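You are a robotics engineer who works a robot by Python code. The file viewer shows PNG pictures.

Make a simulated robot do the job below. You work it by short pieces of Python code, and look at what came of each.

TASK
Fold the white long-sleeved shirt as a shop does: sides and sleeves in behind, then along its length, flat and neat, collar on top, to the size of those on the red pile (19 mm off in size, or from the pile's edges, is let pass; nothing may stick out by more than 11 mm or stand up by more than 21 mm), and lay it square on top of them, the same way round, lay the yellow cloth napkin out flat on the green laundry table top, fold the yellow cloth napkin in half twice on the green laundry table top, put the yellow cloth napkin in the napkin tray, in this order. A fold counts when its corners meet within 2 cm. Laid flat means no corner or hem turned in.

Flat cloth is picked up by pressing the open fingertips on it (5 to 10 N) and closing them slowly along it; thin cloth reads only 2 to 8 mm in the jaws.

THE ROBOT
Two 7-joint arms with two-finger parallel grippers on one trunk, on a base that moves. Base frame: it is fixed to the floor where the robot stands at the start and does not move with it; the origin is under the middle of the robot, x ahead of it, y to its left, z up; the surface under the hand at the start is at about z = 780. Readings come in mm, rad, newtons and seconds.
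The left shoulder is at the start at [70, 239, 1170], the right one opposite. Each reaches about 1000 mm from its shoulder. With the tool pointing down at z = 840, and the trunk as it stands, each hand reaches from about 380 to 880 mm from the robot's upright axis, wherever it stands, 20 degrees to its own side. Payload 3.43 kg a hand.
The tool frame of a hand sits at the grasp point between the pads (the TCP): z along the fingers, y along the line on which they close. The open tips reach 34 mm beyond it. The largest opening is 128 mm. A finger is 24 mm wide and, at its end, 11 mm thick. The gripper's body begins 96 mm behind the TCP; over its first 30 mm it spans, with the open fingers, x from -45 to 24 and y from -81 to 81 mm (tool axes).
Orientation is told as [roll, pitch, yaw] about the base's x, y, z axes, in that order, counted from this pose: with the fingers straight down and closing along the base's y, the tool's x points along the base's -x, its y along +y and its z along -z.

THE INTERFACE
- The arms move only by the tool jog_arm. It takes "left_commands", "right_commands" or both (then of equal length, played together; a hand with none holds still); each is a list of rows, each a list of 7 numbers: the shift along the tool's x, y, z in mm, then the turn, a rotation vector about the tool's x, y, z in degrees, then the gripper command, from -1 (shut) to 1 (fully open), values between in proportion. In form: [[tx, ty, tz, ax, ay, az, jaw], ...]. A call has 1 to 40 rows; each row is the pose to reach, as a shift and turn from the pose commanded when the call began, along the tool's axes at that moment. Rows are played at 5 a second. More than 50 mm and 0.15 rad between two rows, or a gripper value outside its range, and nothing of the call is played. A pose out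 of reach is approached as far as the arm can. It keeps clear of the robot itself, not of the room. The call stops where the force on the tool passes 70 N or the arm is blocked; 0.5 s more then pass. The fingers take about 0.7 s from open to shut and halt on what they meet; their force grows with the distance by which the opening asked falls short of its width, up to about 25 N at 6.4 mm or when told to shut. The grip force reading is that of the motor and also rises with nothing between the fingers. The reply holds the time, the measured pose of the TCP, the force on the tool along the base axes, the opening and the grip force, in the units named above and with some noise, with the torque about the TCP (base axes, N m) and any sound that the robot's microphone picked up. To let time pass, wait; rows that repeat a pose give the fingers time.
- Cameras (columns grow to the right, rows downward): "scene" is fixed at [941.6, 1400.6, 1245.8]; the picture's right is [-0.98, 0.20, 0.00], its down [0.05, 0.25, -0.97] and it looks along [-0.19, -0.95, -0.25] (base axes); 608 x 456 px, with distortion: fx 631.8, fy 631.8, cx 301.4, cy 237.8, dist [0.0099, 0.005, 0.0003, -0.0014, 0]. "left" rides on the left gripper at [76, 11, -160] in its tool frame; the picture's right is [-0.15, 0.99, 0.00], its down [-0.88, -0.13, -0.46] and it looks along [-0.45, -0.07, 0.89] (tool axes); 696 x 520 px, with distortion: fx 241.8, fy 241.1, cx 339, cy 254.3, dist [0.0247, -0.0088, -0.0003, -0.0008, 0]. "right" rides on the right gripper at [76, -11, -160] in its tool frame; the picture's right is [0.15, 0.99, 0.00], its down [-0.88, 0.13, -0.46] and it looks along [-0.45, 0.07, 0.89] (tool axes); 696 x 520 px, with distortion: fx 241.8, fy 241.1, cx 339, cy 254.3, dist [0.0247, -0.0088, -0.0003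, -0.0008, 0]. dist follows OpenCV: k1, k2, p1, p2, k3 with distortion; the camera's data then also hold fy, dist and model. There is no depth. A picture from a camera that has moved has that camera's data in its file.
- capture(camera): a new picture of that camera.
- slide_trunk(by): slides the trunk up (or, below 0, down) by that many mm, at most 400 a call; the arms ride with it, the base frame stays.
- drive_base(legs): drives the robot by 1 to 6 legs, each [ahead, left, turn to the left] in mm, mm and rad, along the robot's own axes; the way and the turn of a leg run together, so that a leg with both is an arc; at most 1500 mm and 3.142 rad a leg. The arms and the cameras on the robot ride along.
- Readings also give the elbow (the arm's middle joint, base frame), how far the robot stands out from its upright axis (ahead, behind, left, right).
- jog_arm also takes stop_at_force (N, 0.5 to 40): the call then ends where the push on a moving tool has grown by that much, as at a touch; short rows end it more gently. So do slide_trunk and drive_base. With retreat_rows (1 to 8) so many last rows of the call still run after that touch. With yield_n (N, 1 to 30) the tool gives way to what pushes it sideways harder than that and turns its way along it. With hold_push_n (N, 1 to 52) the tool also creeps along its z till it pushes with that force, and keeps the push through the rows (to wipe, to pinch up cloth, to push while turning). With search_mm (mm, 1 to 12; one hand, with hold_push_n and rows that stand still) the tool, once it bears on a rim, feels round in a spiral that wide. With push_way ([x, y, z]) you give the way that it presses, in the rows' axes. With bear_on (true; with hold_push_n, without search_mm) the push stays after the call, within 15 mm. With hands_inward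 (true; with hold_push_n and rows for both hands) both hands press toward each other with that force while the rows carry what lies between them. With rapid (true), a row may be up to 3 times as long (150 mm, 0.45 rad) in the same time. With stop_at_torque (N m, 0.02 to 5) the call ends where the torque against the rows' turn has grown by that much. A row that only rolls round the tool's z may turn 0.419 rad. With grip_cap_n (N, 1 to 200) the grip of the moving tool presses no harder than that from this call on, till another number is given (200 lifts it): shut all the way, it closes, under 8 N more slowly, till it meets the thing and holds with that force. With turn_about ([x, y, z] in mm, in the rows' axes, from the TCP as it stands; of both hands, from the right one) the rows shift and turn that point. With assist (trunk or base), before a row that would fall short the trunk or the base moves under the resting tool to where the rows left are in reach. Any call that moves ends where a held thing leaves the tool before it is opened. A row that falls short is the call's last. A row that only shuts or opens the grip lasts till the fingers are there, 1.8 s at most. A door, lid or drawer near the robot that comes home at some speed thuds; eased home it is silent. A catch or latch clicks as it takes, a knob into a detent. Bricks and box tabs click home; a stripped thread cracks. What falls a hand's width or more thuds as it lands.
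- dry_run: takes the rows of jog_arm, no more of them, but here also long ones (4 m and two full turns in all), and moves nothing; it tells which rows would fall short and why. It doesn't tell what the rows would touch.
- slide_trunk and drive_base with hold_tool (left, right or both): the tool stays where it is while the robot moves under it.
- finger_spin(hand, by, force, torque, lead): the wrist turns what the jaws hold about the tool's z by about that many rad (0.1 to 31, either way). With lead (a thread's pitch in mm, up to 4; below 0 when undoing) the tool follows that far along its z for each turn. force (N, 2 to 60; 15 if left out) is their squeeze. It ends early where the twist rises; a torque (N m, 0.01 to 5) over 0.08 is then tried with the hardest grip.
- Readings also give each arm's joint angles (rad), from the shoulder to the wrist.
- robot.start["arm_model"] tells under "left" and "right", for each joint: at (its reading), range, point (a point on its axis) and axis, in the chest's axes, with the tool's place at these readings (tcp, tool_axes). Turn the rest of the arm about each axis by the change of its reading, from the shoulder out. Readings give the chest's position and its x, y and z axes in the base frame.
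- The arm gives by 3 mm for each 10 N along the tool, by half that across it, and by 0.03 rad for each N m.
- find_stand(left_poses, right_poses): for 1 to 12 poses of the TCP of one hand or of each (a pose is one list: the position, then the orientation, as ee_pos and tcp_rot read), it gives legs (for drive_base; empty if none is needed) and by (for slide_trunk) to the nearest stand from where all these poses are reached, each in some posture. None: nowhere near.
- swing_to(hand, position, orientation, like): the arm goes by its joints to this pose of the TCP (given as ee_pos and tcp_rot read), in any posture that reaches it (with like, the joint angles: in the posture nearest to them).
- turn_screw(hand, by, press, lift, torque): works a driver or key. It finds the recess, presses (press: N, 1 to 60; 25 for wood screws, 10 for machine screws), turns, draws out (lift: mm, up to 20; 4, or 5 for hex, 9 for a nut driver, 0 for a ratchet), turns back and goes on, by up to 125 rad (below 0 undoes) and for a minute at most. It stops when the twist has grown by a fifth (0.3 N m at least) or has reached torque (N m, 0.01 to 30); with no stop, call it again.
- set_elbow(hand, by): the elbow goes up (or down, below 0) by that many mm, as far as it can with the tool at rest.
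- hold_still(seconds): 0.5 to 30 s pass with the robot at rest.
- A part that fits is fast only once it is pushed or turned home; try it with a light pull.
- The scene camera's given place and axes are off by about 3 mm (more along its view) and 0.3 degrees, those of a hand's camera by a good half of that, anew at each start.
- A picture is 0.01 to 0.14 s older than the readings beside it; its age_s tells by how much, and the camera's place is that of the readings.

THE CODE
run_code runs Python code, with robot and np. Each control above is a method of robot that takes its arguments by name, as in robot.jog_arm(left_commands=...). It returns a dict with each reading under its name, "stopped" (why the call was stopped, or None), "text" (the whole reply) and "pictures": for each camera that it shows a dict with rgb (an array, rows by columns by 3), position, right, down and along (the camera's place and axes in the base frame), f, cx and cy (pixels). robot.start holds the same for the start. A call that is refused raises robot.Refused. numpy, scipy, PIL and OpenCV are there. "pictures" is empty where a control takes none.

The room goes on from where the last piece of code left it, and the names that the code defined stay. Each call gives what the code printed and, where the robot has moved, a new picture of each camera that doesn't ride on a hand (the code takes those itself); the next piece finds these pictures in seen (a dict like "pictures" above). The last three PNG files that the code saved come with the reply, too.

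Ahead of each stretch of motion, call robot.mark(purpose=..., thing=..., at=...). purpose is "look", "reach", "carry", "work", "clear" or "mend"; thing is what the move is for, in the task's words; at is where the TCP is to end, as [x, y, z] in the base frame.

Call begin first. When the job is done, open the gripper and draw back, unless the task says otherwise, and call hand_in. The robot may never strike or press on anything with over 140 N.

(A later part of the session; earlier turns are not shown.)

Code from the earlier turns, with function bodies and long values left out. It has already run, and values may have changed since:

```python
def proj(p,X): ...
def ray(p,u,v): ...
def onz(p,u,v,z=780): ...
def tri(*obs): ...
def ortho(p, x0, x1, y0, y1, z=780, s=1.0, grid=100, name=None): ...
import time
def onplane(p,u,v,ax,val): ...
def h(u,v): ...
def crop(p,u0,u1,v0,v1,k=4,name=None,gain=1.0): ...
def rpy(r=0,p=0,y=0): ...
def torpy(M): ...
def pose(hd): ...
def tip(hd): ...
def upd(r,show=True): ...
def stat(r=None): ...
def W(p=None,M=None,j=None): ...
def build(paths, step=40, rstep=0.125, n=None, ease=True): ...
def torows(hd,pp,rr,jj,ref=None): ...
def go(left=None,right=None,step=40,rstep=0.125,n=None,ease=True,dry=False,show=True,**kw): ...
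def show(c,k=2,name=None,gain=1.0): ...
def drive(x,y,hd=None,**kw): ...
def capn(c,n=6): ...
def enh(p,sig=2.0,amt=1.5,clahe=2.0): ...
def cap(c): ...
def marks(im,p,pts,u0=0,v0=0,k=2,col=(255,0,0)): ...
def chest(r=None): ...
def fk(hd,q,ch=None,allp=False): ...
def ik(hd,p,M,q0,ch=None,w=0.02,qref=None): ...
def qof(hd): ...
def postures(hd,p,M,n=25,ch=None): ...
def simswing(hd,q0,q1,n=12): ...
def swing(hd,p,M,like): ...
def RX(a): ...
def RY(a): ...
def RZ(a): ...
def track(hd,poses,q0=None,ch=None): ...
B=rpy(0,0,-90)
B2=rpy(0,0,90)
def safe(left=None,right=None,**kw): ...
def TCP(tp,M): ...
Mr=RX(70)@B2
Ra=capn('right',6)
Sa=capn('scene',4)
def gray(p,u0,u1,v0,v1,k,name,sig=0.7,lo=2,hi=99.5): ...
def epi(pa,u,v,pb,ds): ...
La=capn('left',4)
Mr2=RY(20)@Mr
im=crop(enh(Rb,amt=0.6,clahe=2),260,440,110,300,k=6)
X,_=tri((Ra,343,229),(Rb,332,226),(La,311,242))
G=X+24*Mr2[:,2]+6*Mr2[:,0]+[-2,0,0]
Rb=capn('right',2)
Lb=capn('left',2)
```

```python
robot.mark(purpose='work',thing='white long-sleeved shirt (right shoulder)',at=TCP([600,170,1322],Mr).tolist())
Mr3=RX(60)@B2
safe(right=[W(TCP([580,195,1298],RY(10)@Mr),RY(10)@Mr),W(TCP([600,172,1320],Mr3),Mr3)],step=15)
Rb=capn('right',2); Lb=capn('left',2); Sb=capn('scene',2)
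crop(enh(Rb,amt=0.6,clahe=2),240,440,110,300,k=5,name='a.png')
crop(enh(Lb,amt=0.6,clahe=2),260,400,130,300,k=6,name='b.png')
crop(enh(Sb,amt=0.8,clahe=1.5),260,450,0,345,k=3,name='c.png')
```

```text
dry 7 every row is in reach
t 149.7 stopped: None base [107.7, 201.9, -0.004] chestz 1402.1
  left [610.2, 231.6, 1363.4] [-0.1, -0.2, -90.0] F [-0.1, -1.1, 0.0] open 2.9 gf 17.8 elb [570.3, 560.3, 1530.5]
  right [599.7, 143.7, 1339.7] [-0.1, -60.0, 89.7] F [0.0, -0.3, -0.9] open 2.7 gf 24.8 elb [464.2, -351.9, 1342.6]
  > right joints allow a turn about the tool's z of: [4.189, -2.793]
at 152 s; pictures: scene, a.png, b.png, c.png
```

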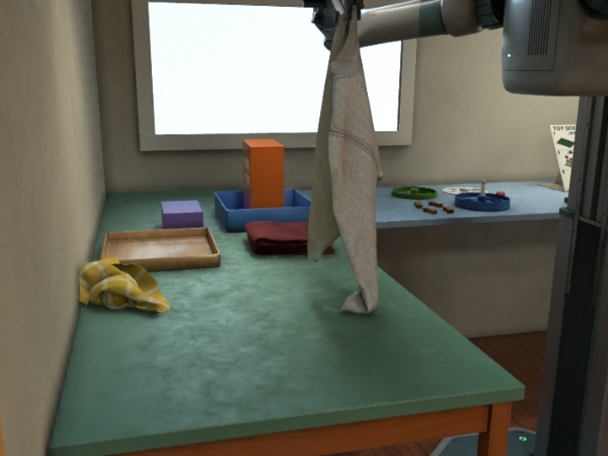

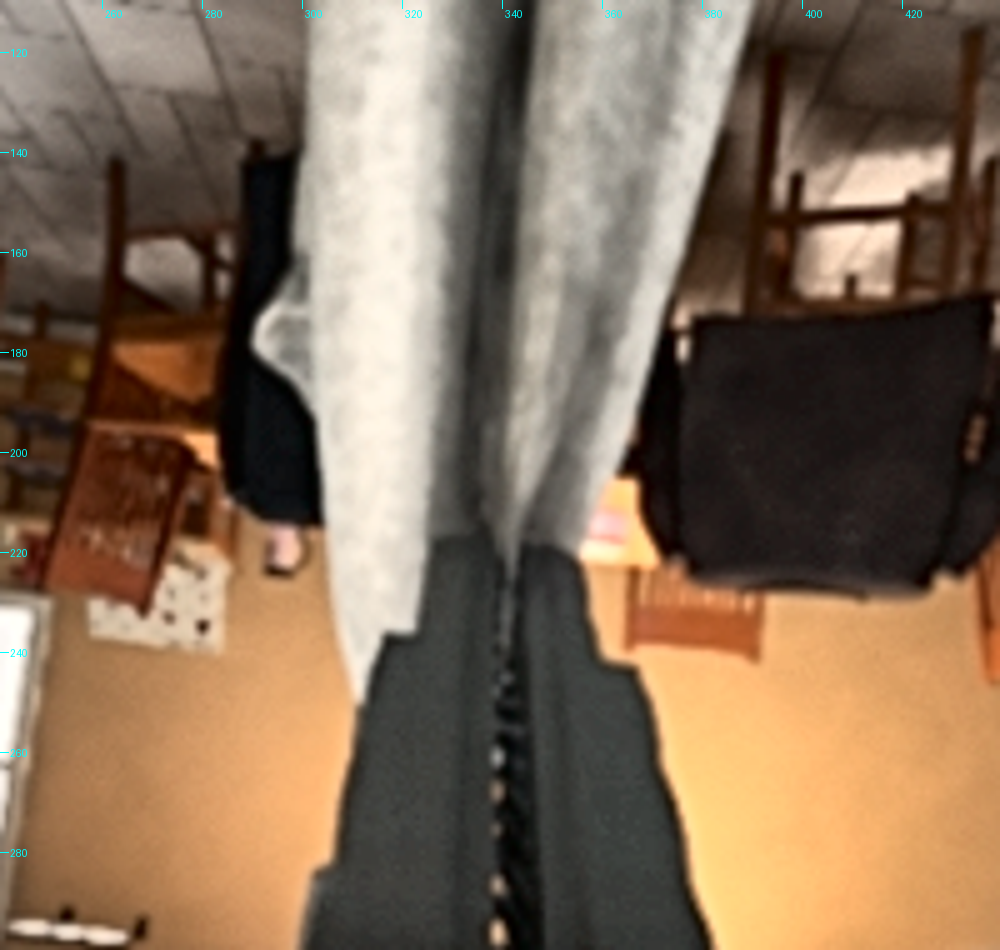

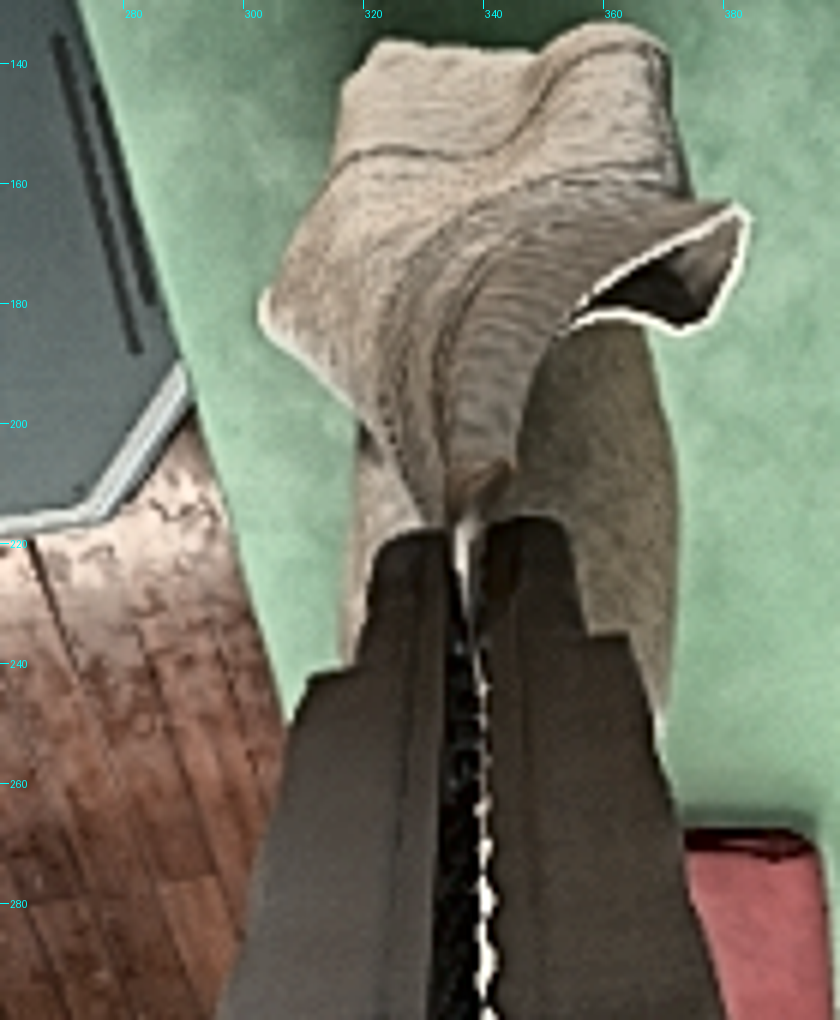

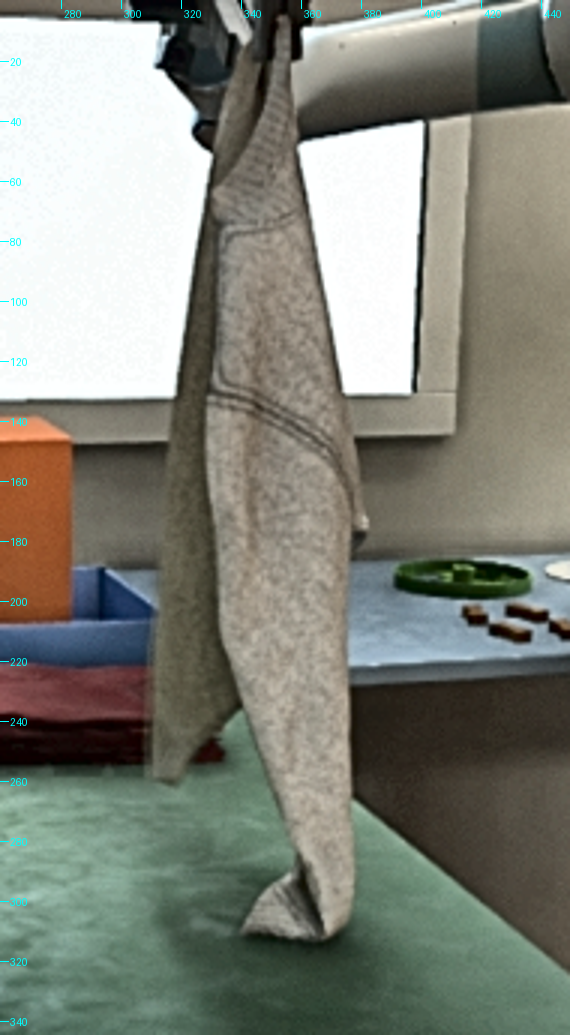

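```python
robot.mark(purpose='reach',thing='white long-sleeved shirt (left shoulder)',at=TCP([610,400,1170],RX(-80)@B).tolist())
go(left=W(j=30),n=2,show=False)
Ml2=RX(-80)@B
lp=[W(TCP([610,300,1375],RX(-10)@B),RX(-10)@B),W(TCP([612,400,1320],RX(-45)@B),RX(-45)@B),W(TCP([612,400,1170],Ml2),Ml2,50)]
rp=[W(TCP([600,165,1325],RX(55)@B2),RX(55)@B2),W(TCP([605,150,1380],RX(25)@B2),RX(25)@B2),W(TCP([610,140,1420],RX(-5)@B2),RX(-5)@B2)]
safe(left=lp,right=rp,step=30,rstep=0.11)
time.sleep(3)
```

```text
dry 16 every row is in reach
t 158.6 stopped: None base [107.7, 201.8, -0.004] chestz 1402.3
  left [612.7, 431.4, 1177.9] [0.1, -79.8, -90.0] F [-0.7, 0.2, 0.2] open 50.3 gf 0.0 elb [319.4, 827.9, 1267.4]
  right [609.8, 143.4, 1451.8] [0.0, 5.2, 90.0] F [0.9, -0.1, -1.8] open 2.7 gf 24.9 elb [520.2, -161.4, 1623.9]
  > left joints allow a turn about the tool's z of: [1.92, -4.712]
  > right joints allow a turn about the tool's z of: [3.84, -2.793]
at 159 s; pictures: scene
```

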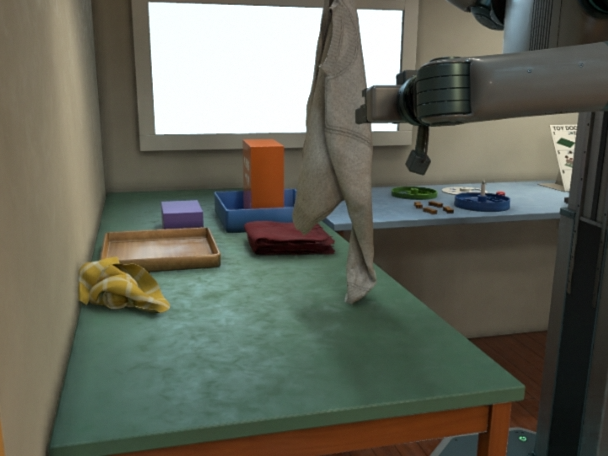

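```python
Rc=capn('right',3); Lc=capn('left',3); Sc=capn('scene',3)
crop(enh(Lc,amt=0.6,clahe=2),200,480,30,330,k=4,name='a.png')
crop(enh(Rc,amt=0.6,clahe=2),250,430,100,280,k=5,name='b.png')
crop(enh(Sc,amt=0.8,clahe=1.5),250,450,0,345,k=3,name='c.png')
```

```text
at 161 s; pictures: a.png, b.png, c.png
```

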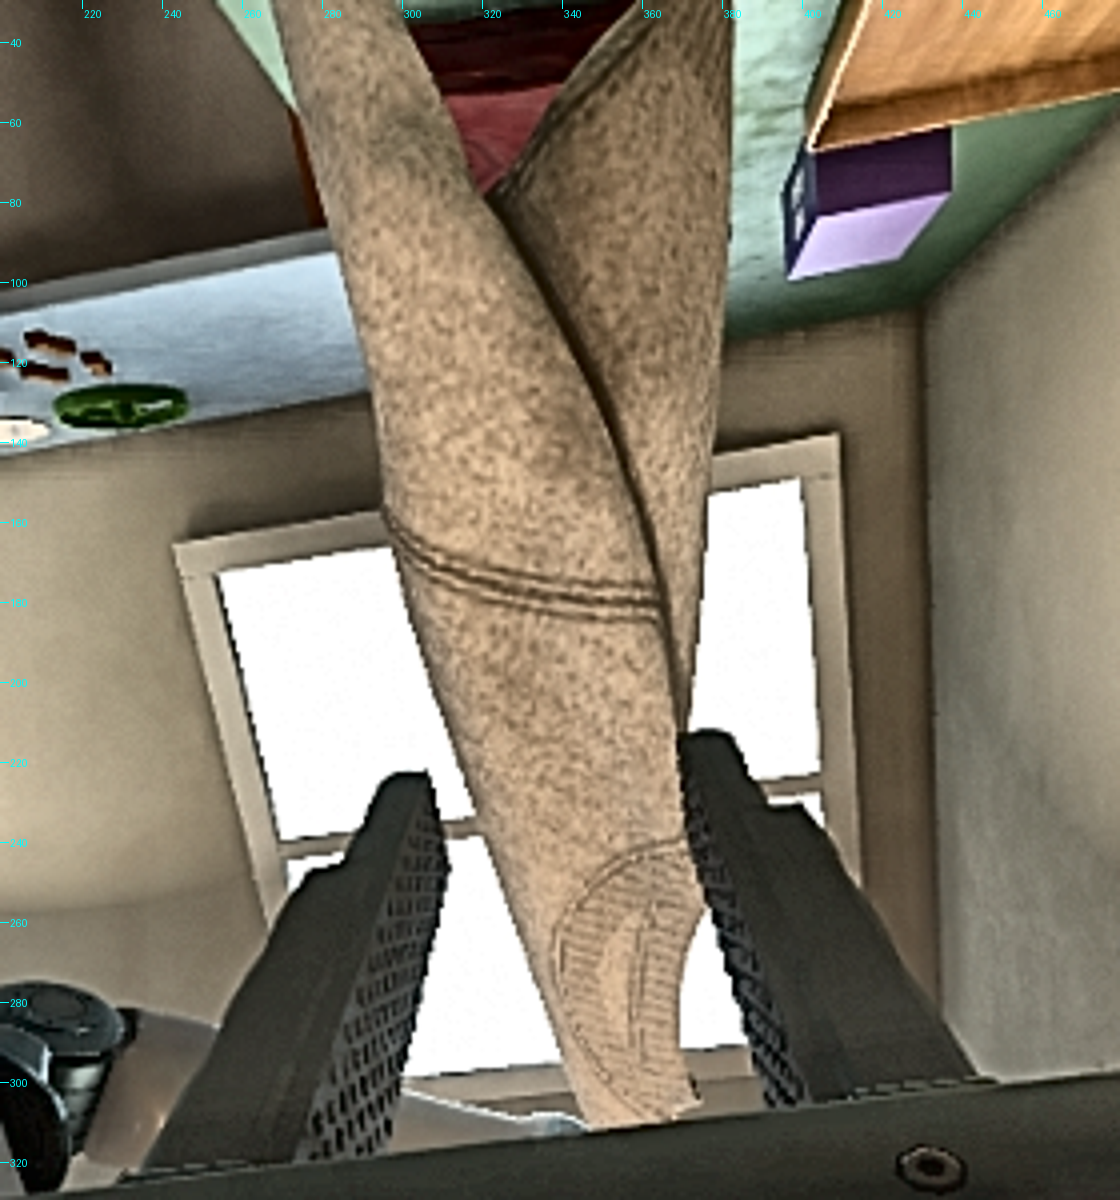

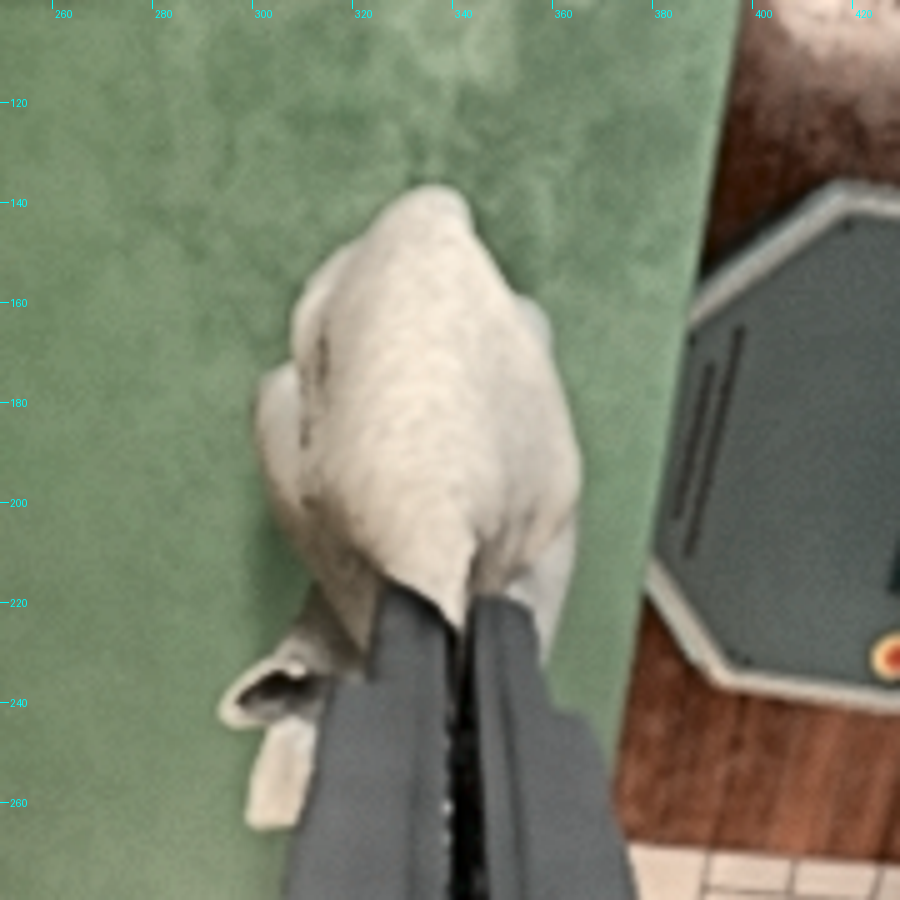

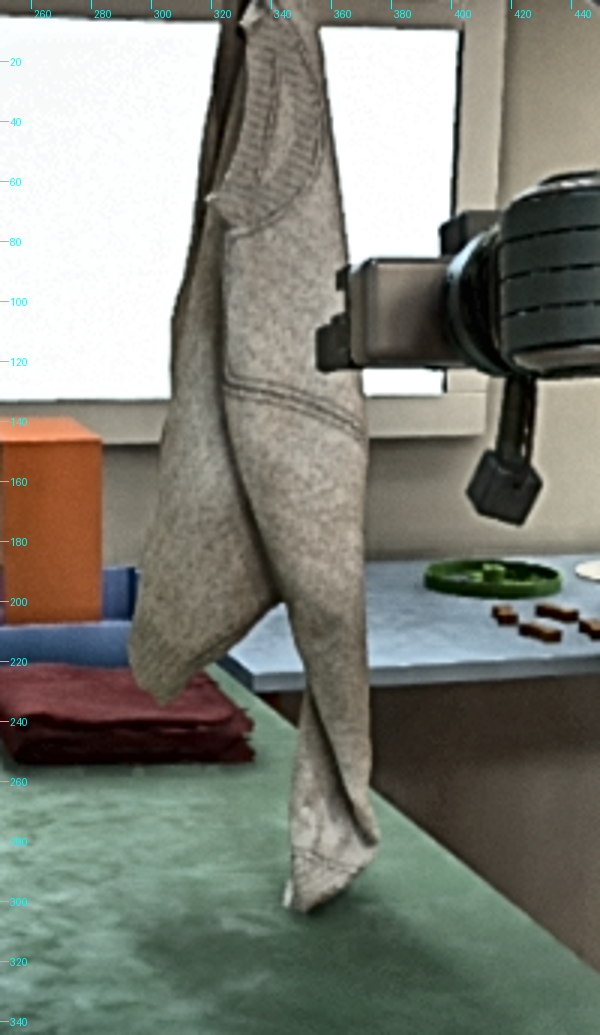

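```python
X,_=tri((Lc,364,180),(Sc,324,129)); print(X,_, tri((Lc,296,160),(Sc,369,143)),tri((Lc,376,257),(Sc,319,66)))
tr=tip('right'); Xp=tr+RZ(85)@(X-tr); print(Xp)
Ml2=RX(-70)@B
robot.mark(purpose='reach',thing='white long-sleeved shirt (left shoulder)',at=TCP(Xp+22*Ml2[:,2],Ml2).tolist())
Mr4=rpy(0,0,175)
safe(left=W(TCP(Xp-70*Ml2[:,2],Ml2),Ml2,40),right=W(TCP(tr,Mr4),Mr4),step=25,rstep=0.08)
time.sleep(3.5)
```

```text
[ 651.   203.9 1138.3] [array([-0.4,  2. ]), array([-0.5,  1.6])] (array([ 541. ,  146.7, 1095.9]), [array([0.8, 6.2]), array([-0.4,  5.1])]) (array([ 659.6,  208.6, 1260.5]), [array([ 1.1, -1.5]), array([ 1.2, -1.2])])
[ 550.0328338  186.8863268 1138.3      ]
dry 20 every row is in reach
t 165.5 stopped: None base [107.7, 201.8, -0.004] chestz 1402.2
  left [547.5, 285.7, 1173.0] [0.3, -70.5, -90.3] F [0.2, 0.5, 0.4] open 39.8 gf 0.0 elb [372.8, 795.9, 1272.1]
  right [610.6, 141.2, 1451.3] [0.2, 0.1, 175.0] F [0.2, -0.1, -1.0] open 2.7 gf 25.5 elb [531.7, -178.4, 1599.7]
  > left joints allow a turn about the tool's z of: [2.269, -4.712]
  > right joints allow a turn about the tool's z of: [5.236, -1.396]
at 166 s; pictures: scene
```

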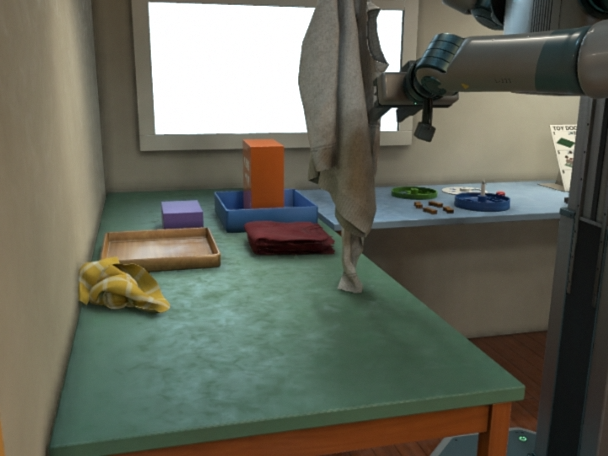

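```python
Rd=capn('right',2); Ld=capn('left',3); Sd=capn('scene',3)
crop(enh(Ld,amt=0.6,clahe=2),220,460,80,320,k=4,name='a.png')
crop(enh(Rd,amt=0.6,clahe=2),230,480,100,300,k=4,name='b.png')
crop(enh(Sd,amt=0.8,clahe=1.5),280,440,0,320,k=3,name='c.png')
```

```text
at 167 s; pictures: a.png, b.png, c.png
```

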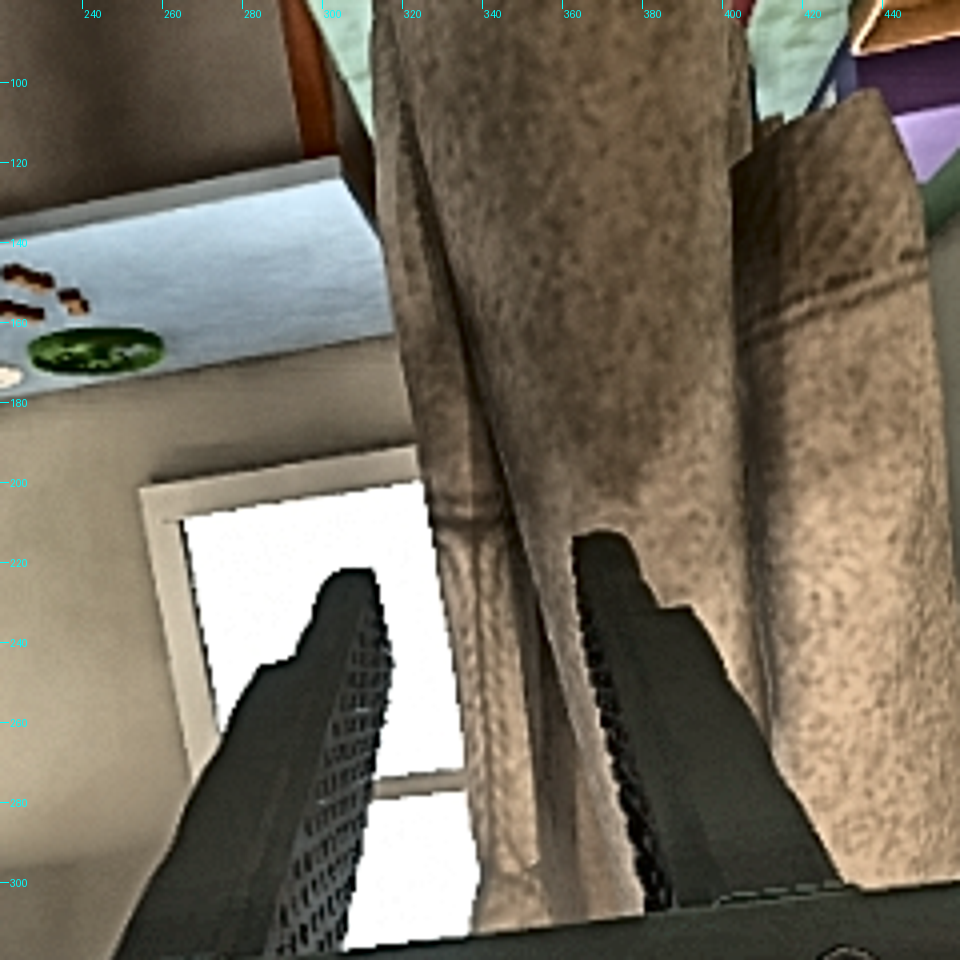

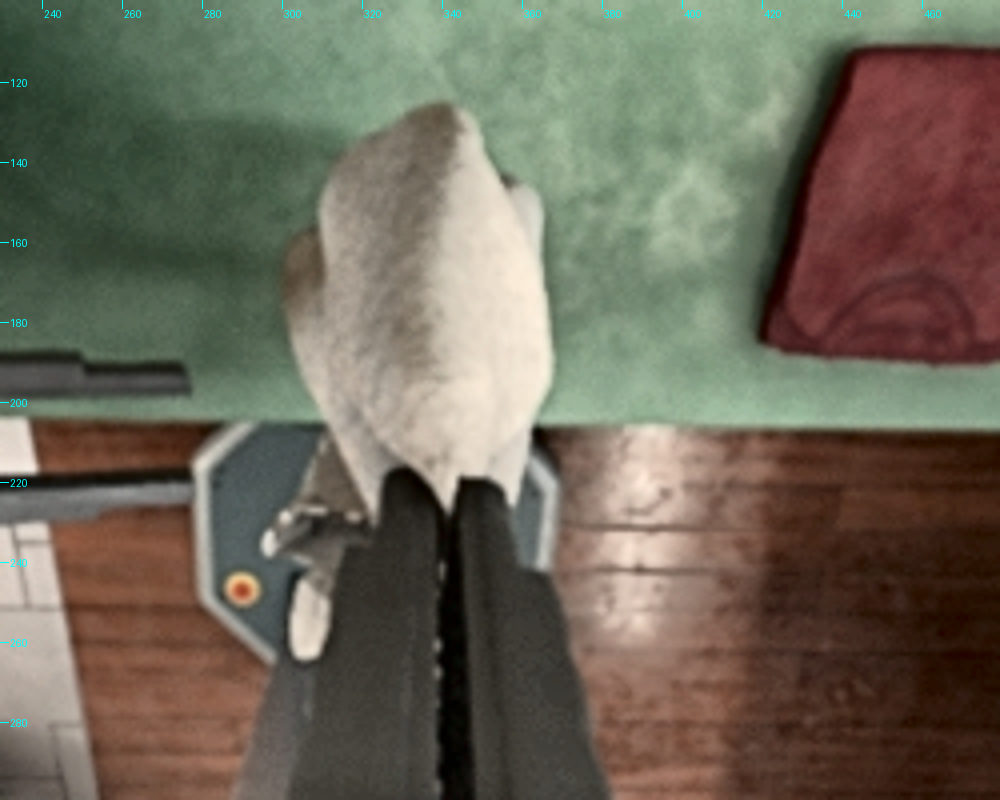

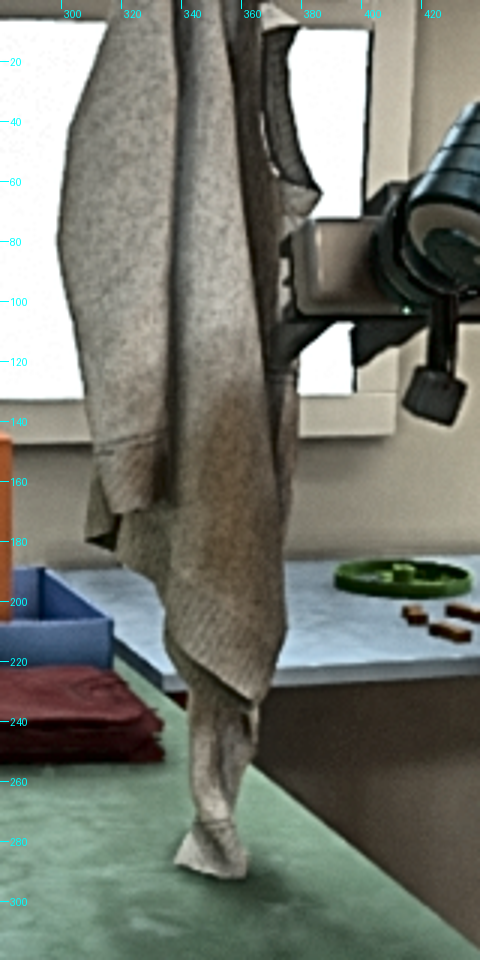

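```python
Rd=capn('right',2); Ld=capn('left',3); Sd=capn('scene',3)
print(tri((Ld,338,209),(Sd,374,127)))
for q in [(338,209),(348,209),(360,255),(344,297)]:
    print(q)
    for X,uv in epi(Ld,*q,Rd,range(220,320,15)): print('  ',X,uv,np.round(proj(Sd,X)))
crop(enh(Rd,amt=0.6,clahe=2),270,380,140,290,k=7,name='b.png')
crop(enh(Sd,amt=0.8,clahe=2.5),340,400,40,190,k=7,name='c.png')
crop(enh(Ld,amt=0.6,clahe=2),290,400,150,310,k=7,name='a.png')
```

```text
(array([ 545.6,  191.9, 1142.1]), [array([0. , 0.3]), array([-0. ,  0.2])])
(338, 209)
   [ 548.  244. 1145.] [284.7 206.1] [381. 128.]
   [ 547.  229. 1144.] [292.5 206.8] [379. 128.]
   [ 547.  214. 1143.] [300.2 207.4] [377. 128.]
   [ 546.  199. 1142.] [307.9 208.1] [375. 128.]
   [ 545.  184. 1141.] [315.5 208.7] [373. 127.]
   [ 545.  169. 1141.] [323.1 209.4] [371. 127.]
   [ 544.  154. 1140.] [330.6 210. ] [369. 127.]
(348, 209)
   [ 557.  243. 1146.] [284.5 201.9] [377. 127.]
   [ 557.  228. 1145.] [292.4 202.2] [374. 127.]
   [ 557.  213. 1144.] [300.2 202.6] [372. 127.]
   [ 557.  198. 1144.] [308. 203.] [369. 127.]
   [ 556.  183. 1143.] [315.7 203.4] [368. 127.]
   [ 556.  168. 1142.] [323.4 203.8] [365. 126.]
   [ 556.  153. 1142.] [331.  204.1] [363. 126.]
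(360, 255)
   [ 562.  245. 1188.] [278.5 205.2] [375. 105.]
   [ 562.  230. 1190.] [286.7 205.8] [373. 103.]
   [ 563.  216. 1193.] [295.  206.5] [370. 102.]
   [ 563.  201. 1195.] [303.3 207.2] [368. 100.]
   [ 563.  186. 1197.] [311.7 207.9] [365.  99.]
   [ 563.  171. 1199.] [320.1 208.5] [363.  97.]
   [ 564.  156. 1201.] [328.6 209.2] [360.  96.]
(344, 297)
   [ 543.  254. 1223.] [269.6 221.7] [387.  86.]
   [ 542.  239. 1227.] [277.6 223.7] [385.  83.]
   [ 541.  225. 1232.] [285.7 225.7] [383.  81.]
   [ 540.  211. 1236.] [294.  227.7] [381.  78.]
   [ 539.  197. 1241.] [302.3 229.8] [380.  76.]
   [ 538.  182. 1245.] [310.8 231.9] [378.  73.]
   [ 537.  168. 1250.] [319.4 234. ] [376.  71.]
at 167 s; pictures: b.png, c.png, a.png
```

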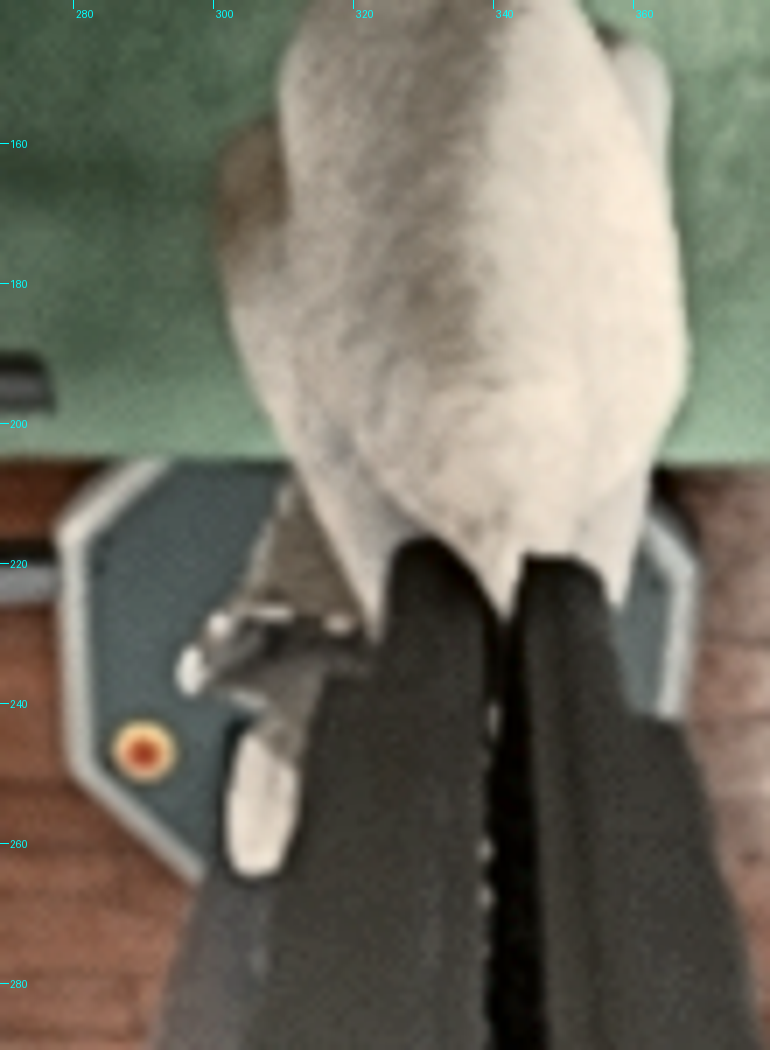

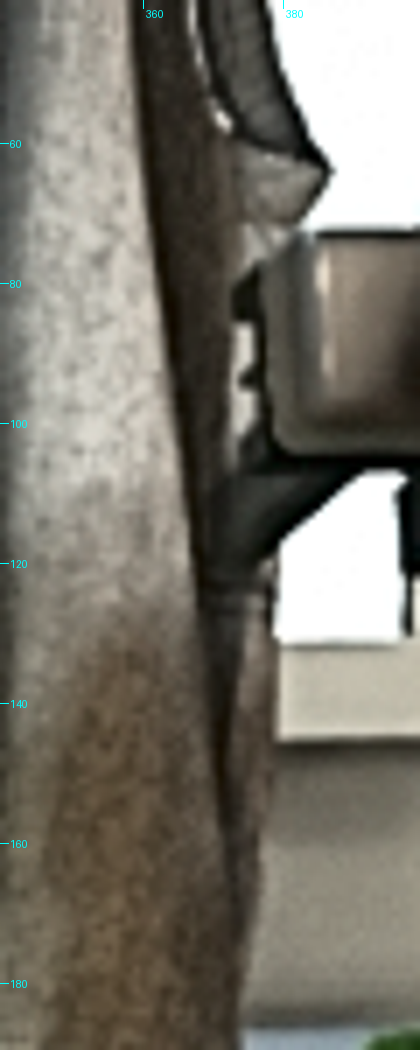

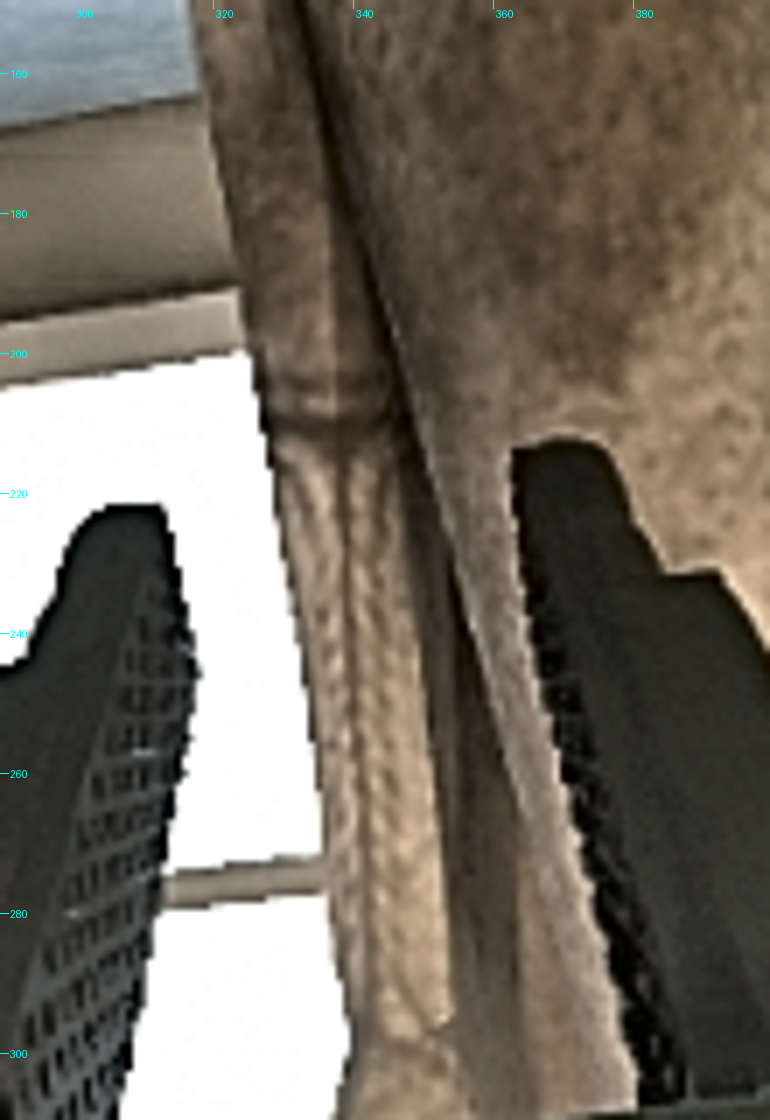

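```python
robot.mark(purpose='reach',thing='white long-sleeved shirt (left shoulder)',at=TCP([545,168,1139],Ml2).tolist())
safe(left=[W(TCP([541,218,1214],Ml2),Ml2,27),W(TCP([541,174,1198],Ml2)),W(TCP([545,168,1139],Ml2))],step=13)
Rd=capn('right',2); Ld=capn('left',2); Sd=capn('scene',2)
crop(enh(Rd,amt=0.6,clahe=2),270,380,140,290,k=7,name='b.png')
crop(enh(Sd,amt=0.8,clahe=2.5),320,420,20,190,k=6,name='c.png')
crop(enh(Ld,amt=0.6,clahe=2),270,410,120,310,k=6,name='a.png')
```

```text
dry 15 every row is in reach
t 171.0 stopped: None base [107.7, 201.8, -0.004] chestz 1402.6
  left [545.3, 199.6, 1148.7] [0.3, -70.0, -90.2] F [0.5, -0.1, 0.2] open 26.7 gf 0.0 elb [448.8, 743.5, 1257.6]
  right [610.5, 140.7, 1451.4] [0.1, 0.1, 174.9] F [0.2, -0.1, -1.9] open 2.7 gf 25.5 elb [533.0, -177.7, 1599.5]
  > left joints allow a turn about the tool's z of: [2.443, -4.712]
at 172 s; pictures: scene, b.png, c.png, a.png
```

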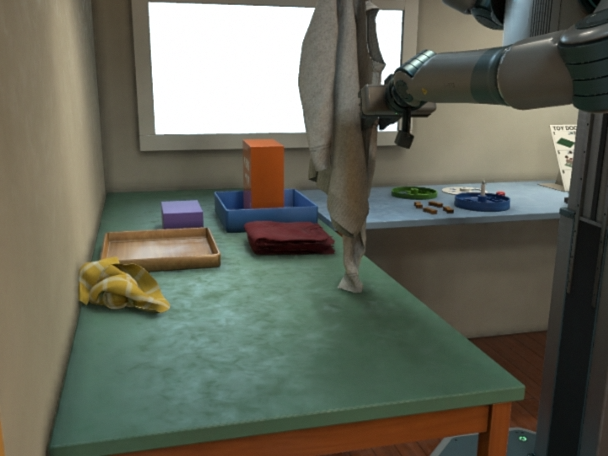

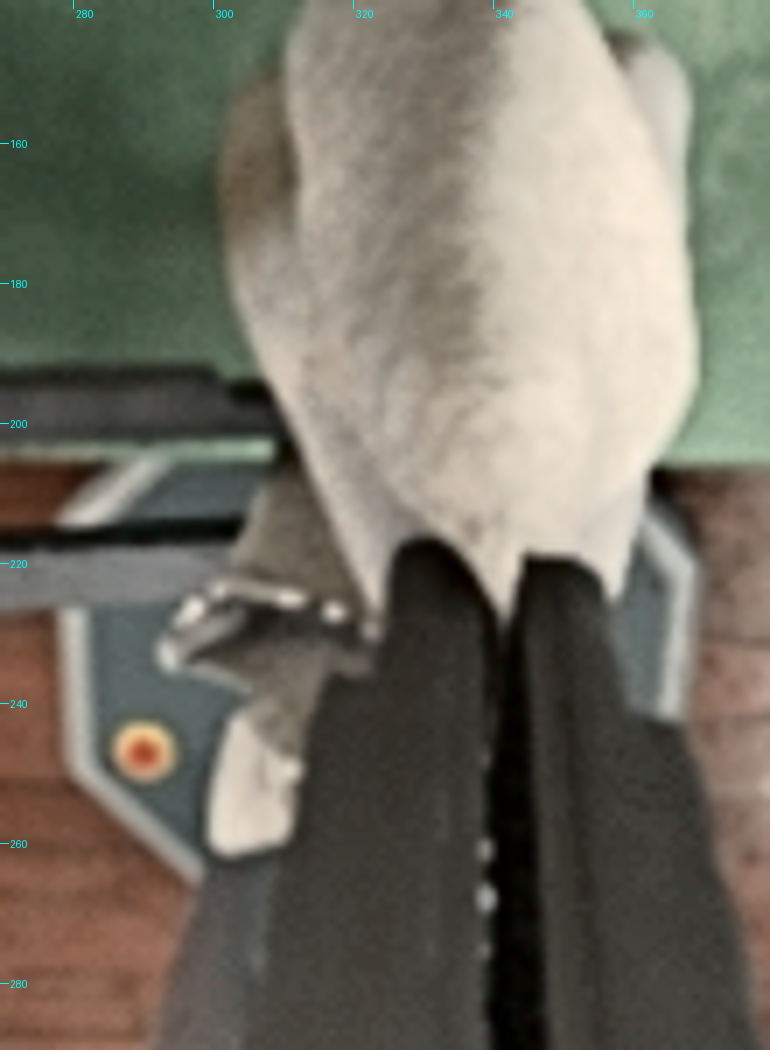

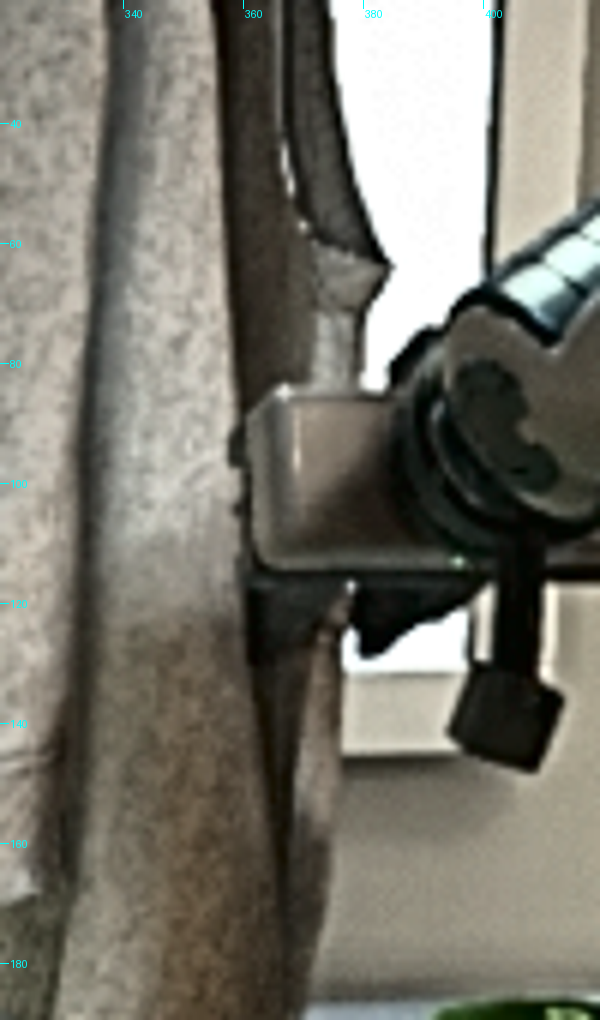

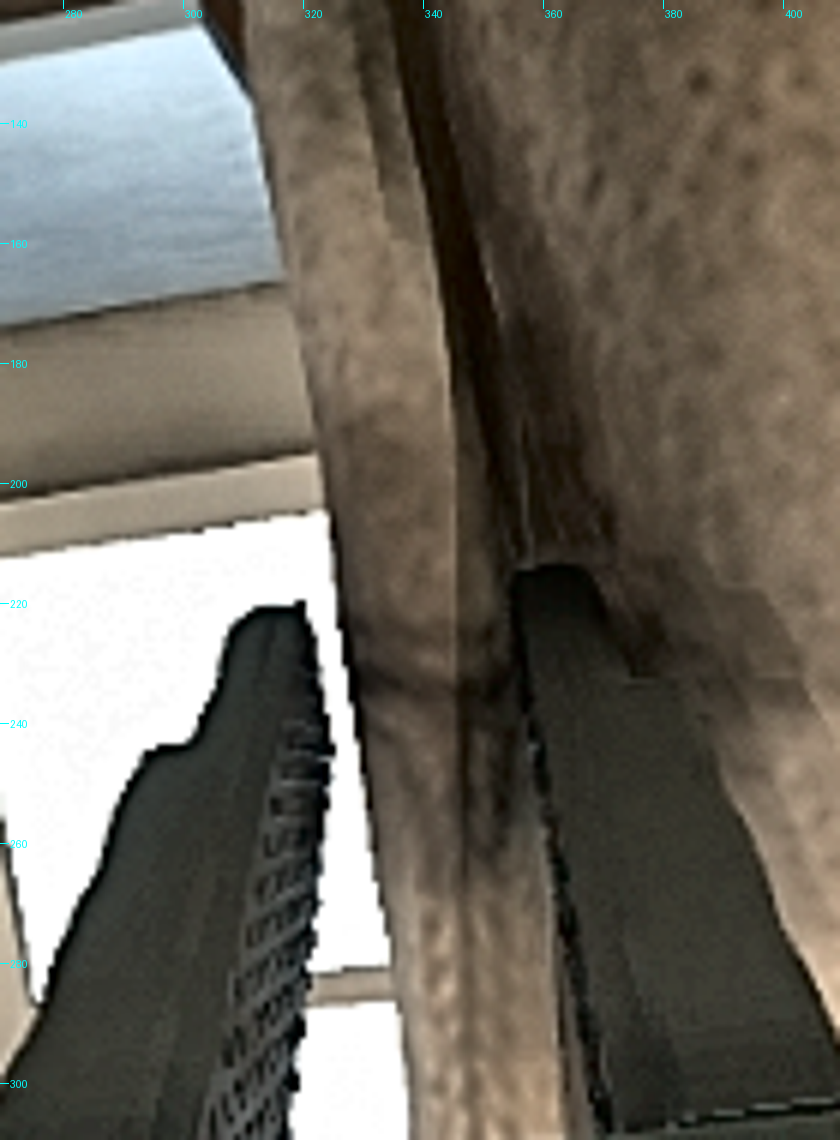

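```python
go(left=W(j=0),n=2)
tl,tr=tip('left'),tip('right'); print(tl,tr,np.linalg.norm(tl-tr))
robot.mark(purpose='work',thing='white long-sleeved shirt (spread by the shoulders)',at=[560,395,1334])
def WT(tp,M,j=None): return W(TCP(tp,M),M,j)
lp=[WT([550,260,1170],RX(-50)@B),WT([555,350,1235],RX(-25)@B),WT([560,395,1300],B)]
rp=[WT([590,135,1385],rpy(0,0,145)),WT([570,130,1345],rpy(0,0,115)),WT([560,125,1300],B2)]
for a,b in zip(lp,rp): print(np.linalg.norm(a[0]+34*a[1][:,2]-b[0]-34*b[1][:,2]))
safe(left=lp,right=rp,step=25,rstep=0.1)
time.sleep(2)
```

```text
t 172.6 stopped: None base [107.7, 201.8, -0.004] chestz 1402.6
  left [545.7, 199.8, 1149.0] [-0.3, -70.0, -89.9] F [-0.9, -0.3, 0.3] open 2.8 gf 25.3 elb [448.8, 743.5, 1257.6]
  right [610.5, 140.8, 1451.4] [0.1, 0.1, 175.0] F [-0.4, 0.1, -0.9] open 2.7 gf 25.0 elb [533.0, -177.7, 1599.5]
  > left joints allow a turn about the tool's z of: [2.443, -4.712]
[ 545.6  167.9 1137.3] [ 610.6  140.7 1417.4] 288.8266781306742
251.89283435619998
246.42443060703215
270.0
dry 16 every row is in reach
t 177.0 stopped: None base [107.7, 201.8, -0.004] chestz 1403.9
  left [559.9, 394.6, 1334.2] [0.0, 0.1, -89.8] F [-0.8, -0.1, -0.3] open 2.8 gf 25.1 elb [480.8, 721.4, 1527.3]
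  right [559.6, 125.3, 1336.2] [0.0, -0.2, 90.1] F [0.7, 0.9, -0.9] open 2.7 gf 24.9 elb [507.0, -208.6, 1617.2]
  > left joints allow a turn about the tool's z of: [2.967, -3.491]
  > right joints allow a turn about the tool's z of: [3.665, -3.142]
at 177 s; pictures: scene
```

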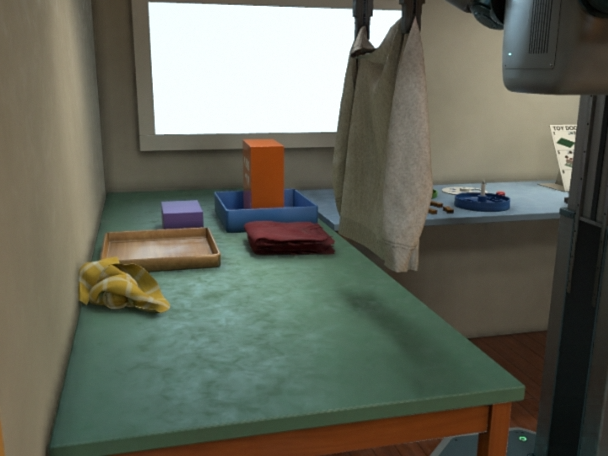

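```python
Re=capn('right',2); Le=capn('left',2); Se=capn('scene',2)
crop(enh(Le,amt=0.6,clahe=2),220,460,80,320,k=4,name='a.png')
crop(enh(Re,amt=0.6,clahe=2),220,460,80,320,k=4,name='b.png')
crop(enh(Se,amt=0.8,clahe=1.5),280,480,0,345,k=3,name='c.png')
```

```text
at 179 s; pictures: a.png, b.png, c.png
```

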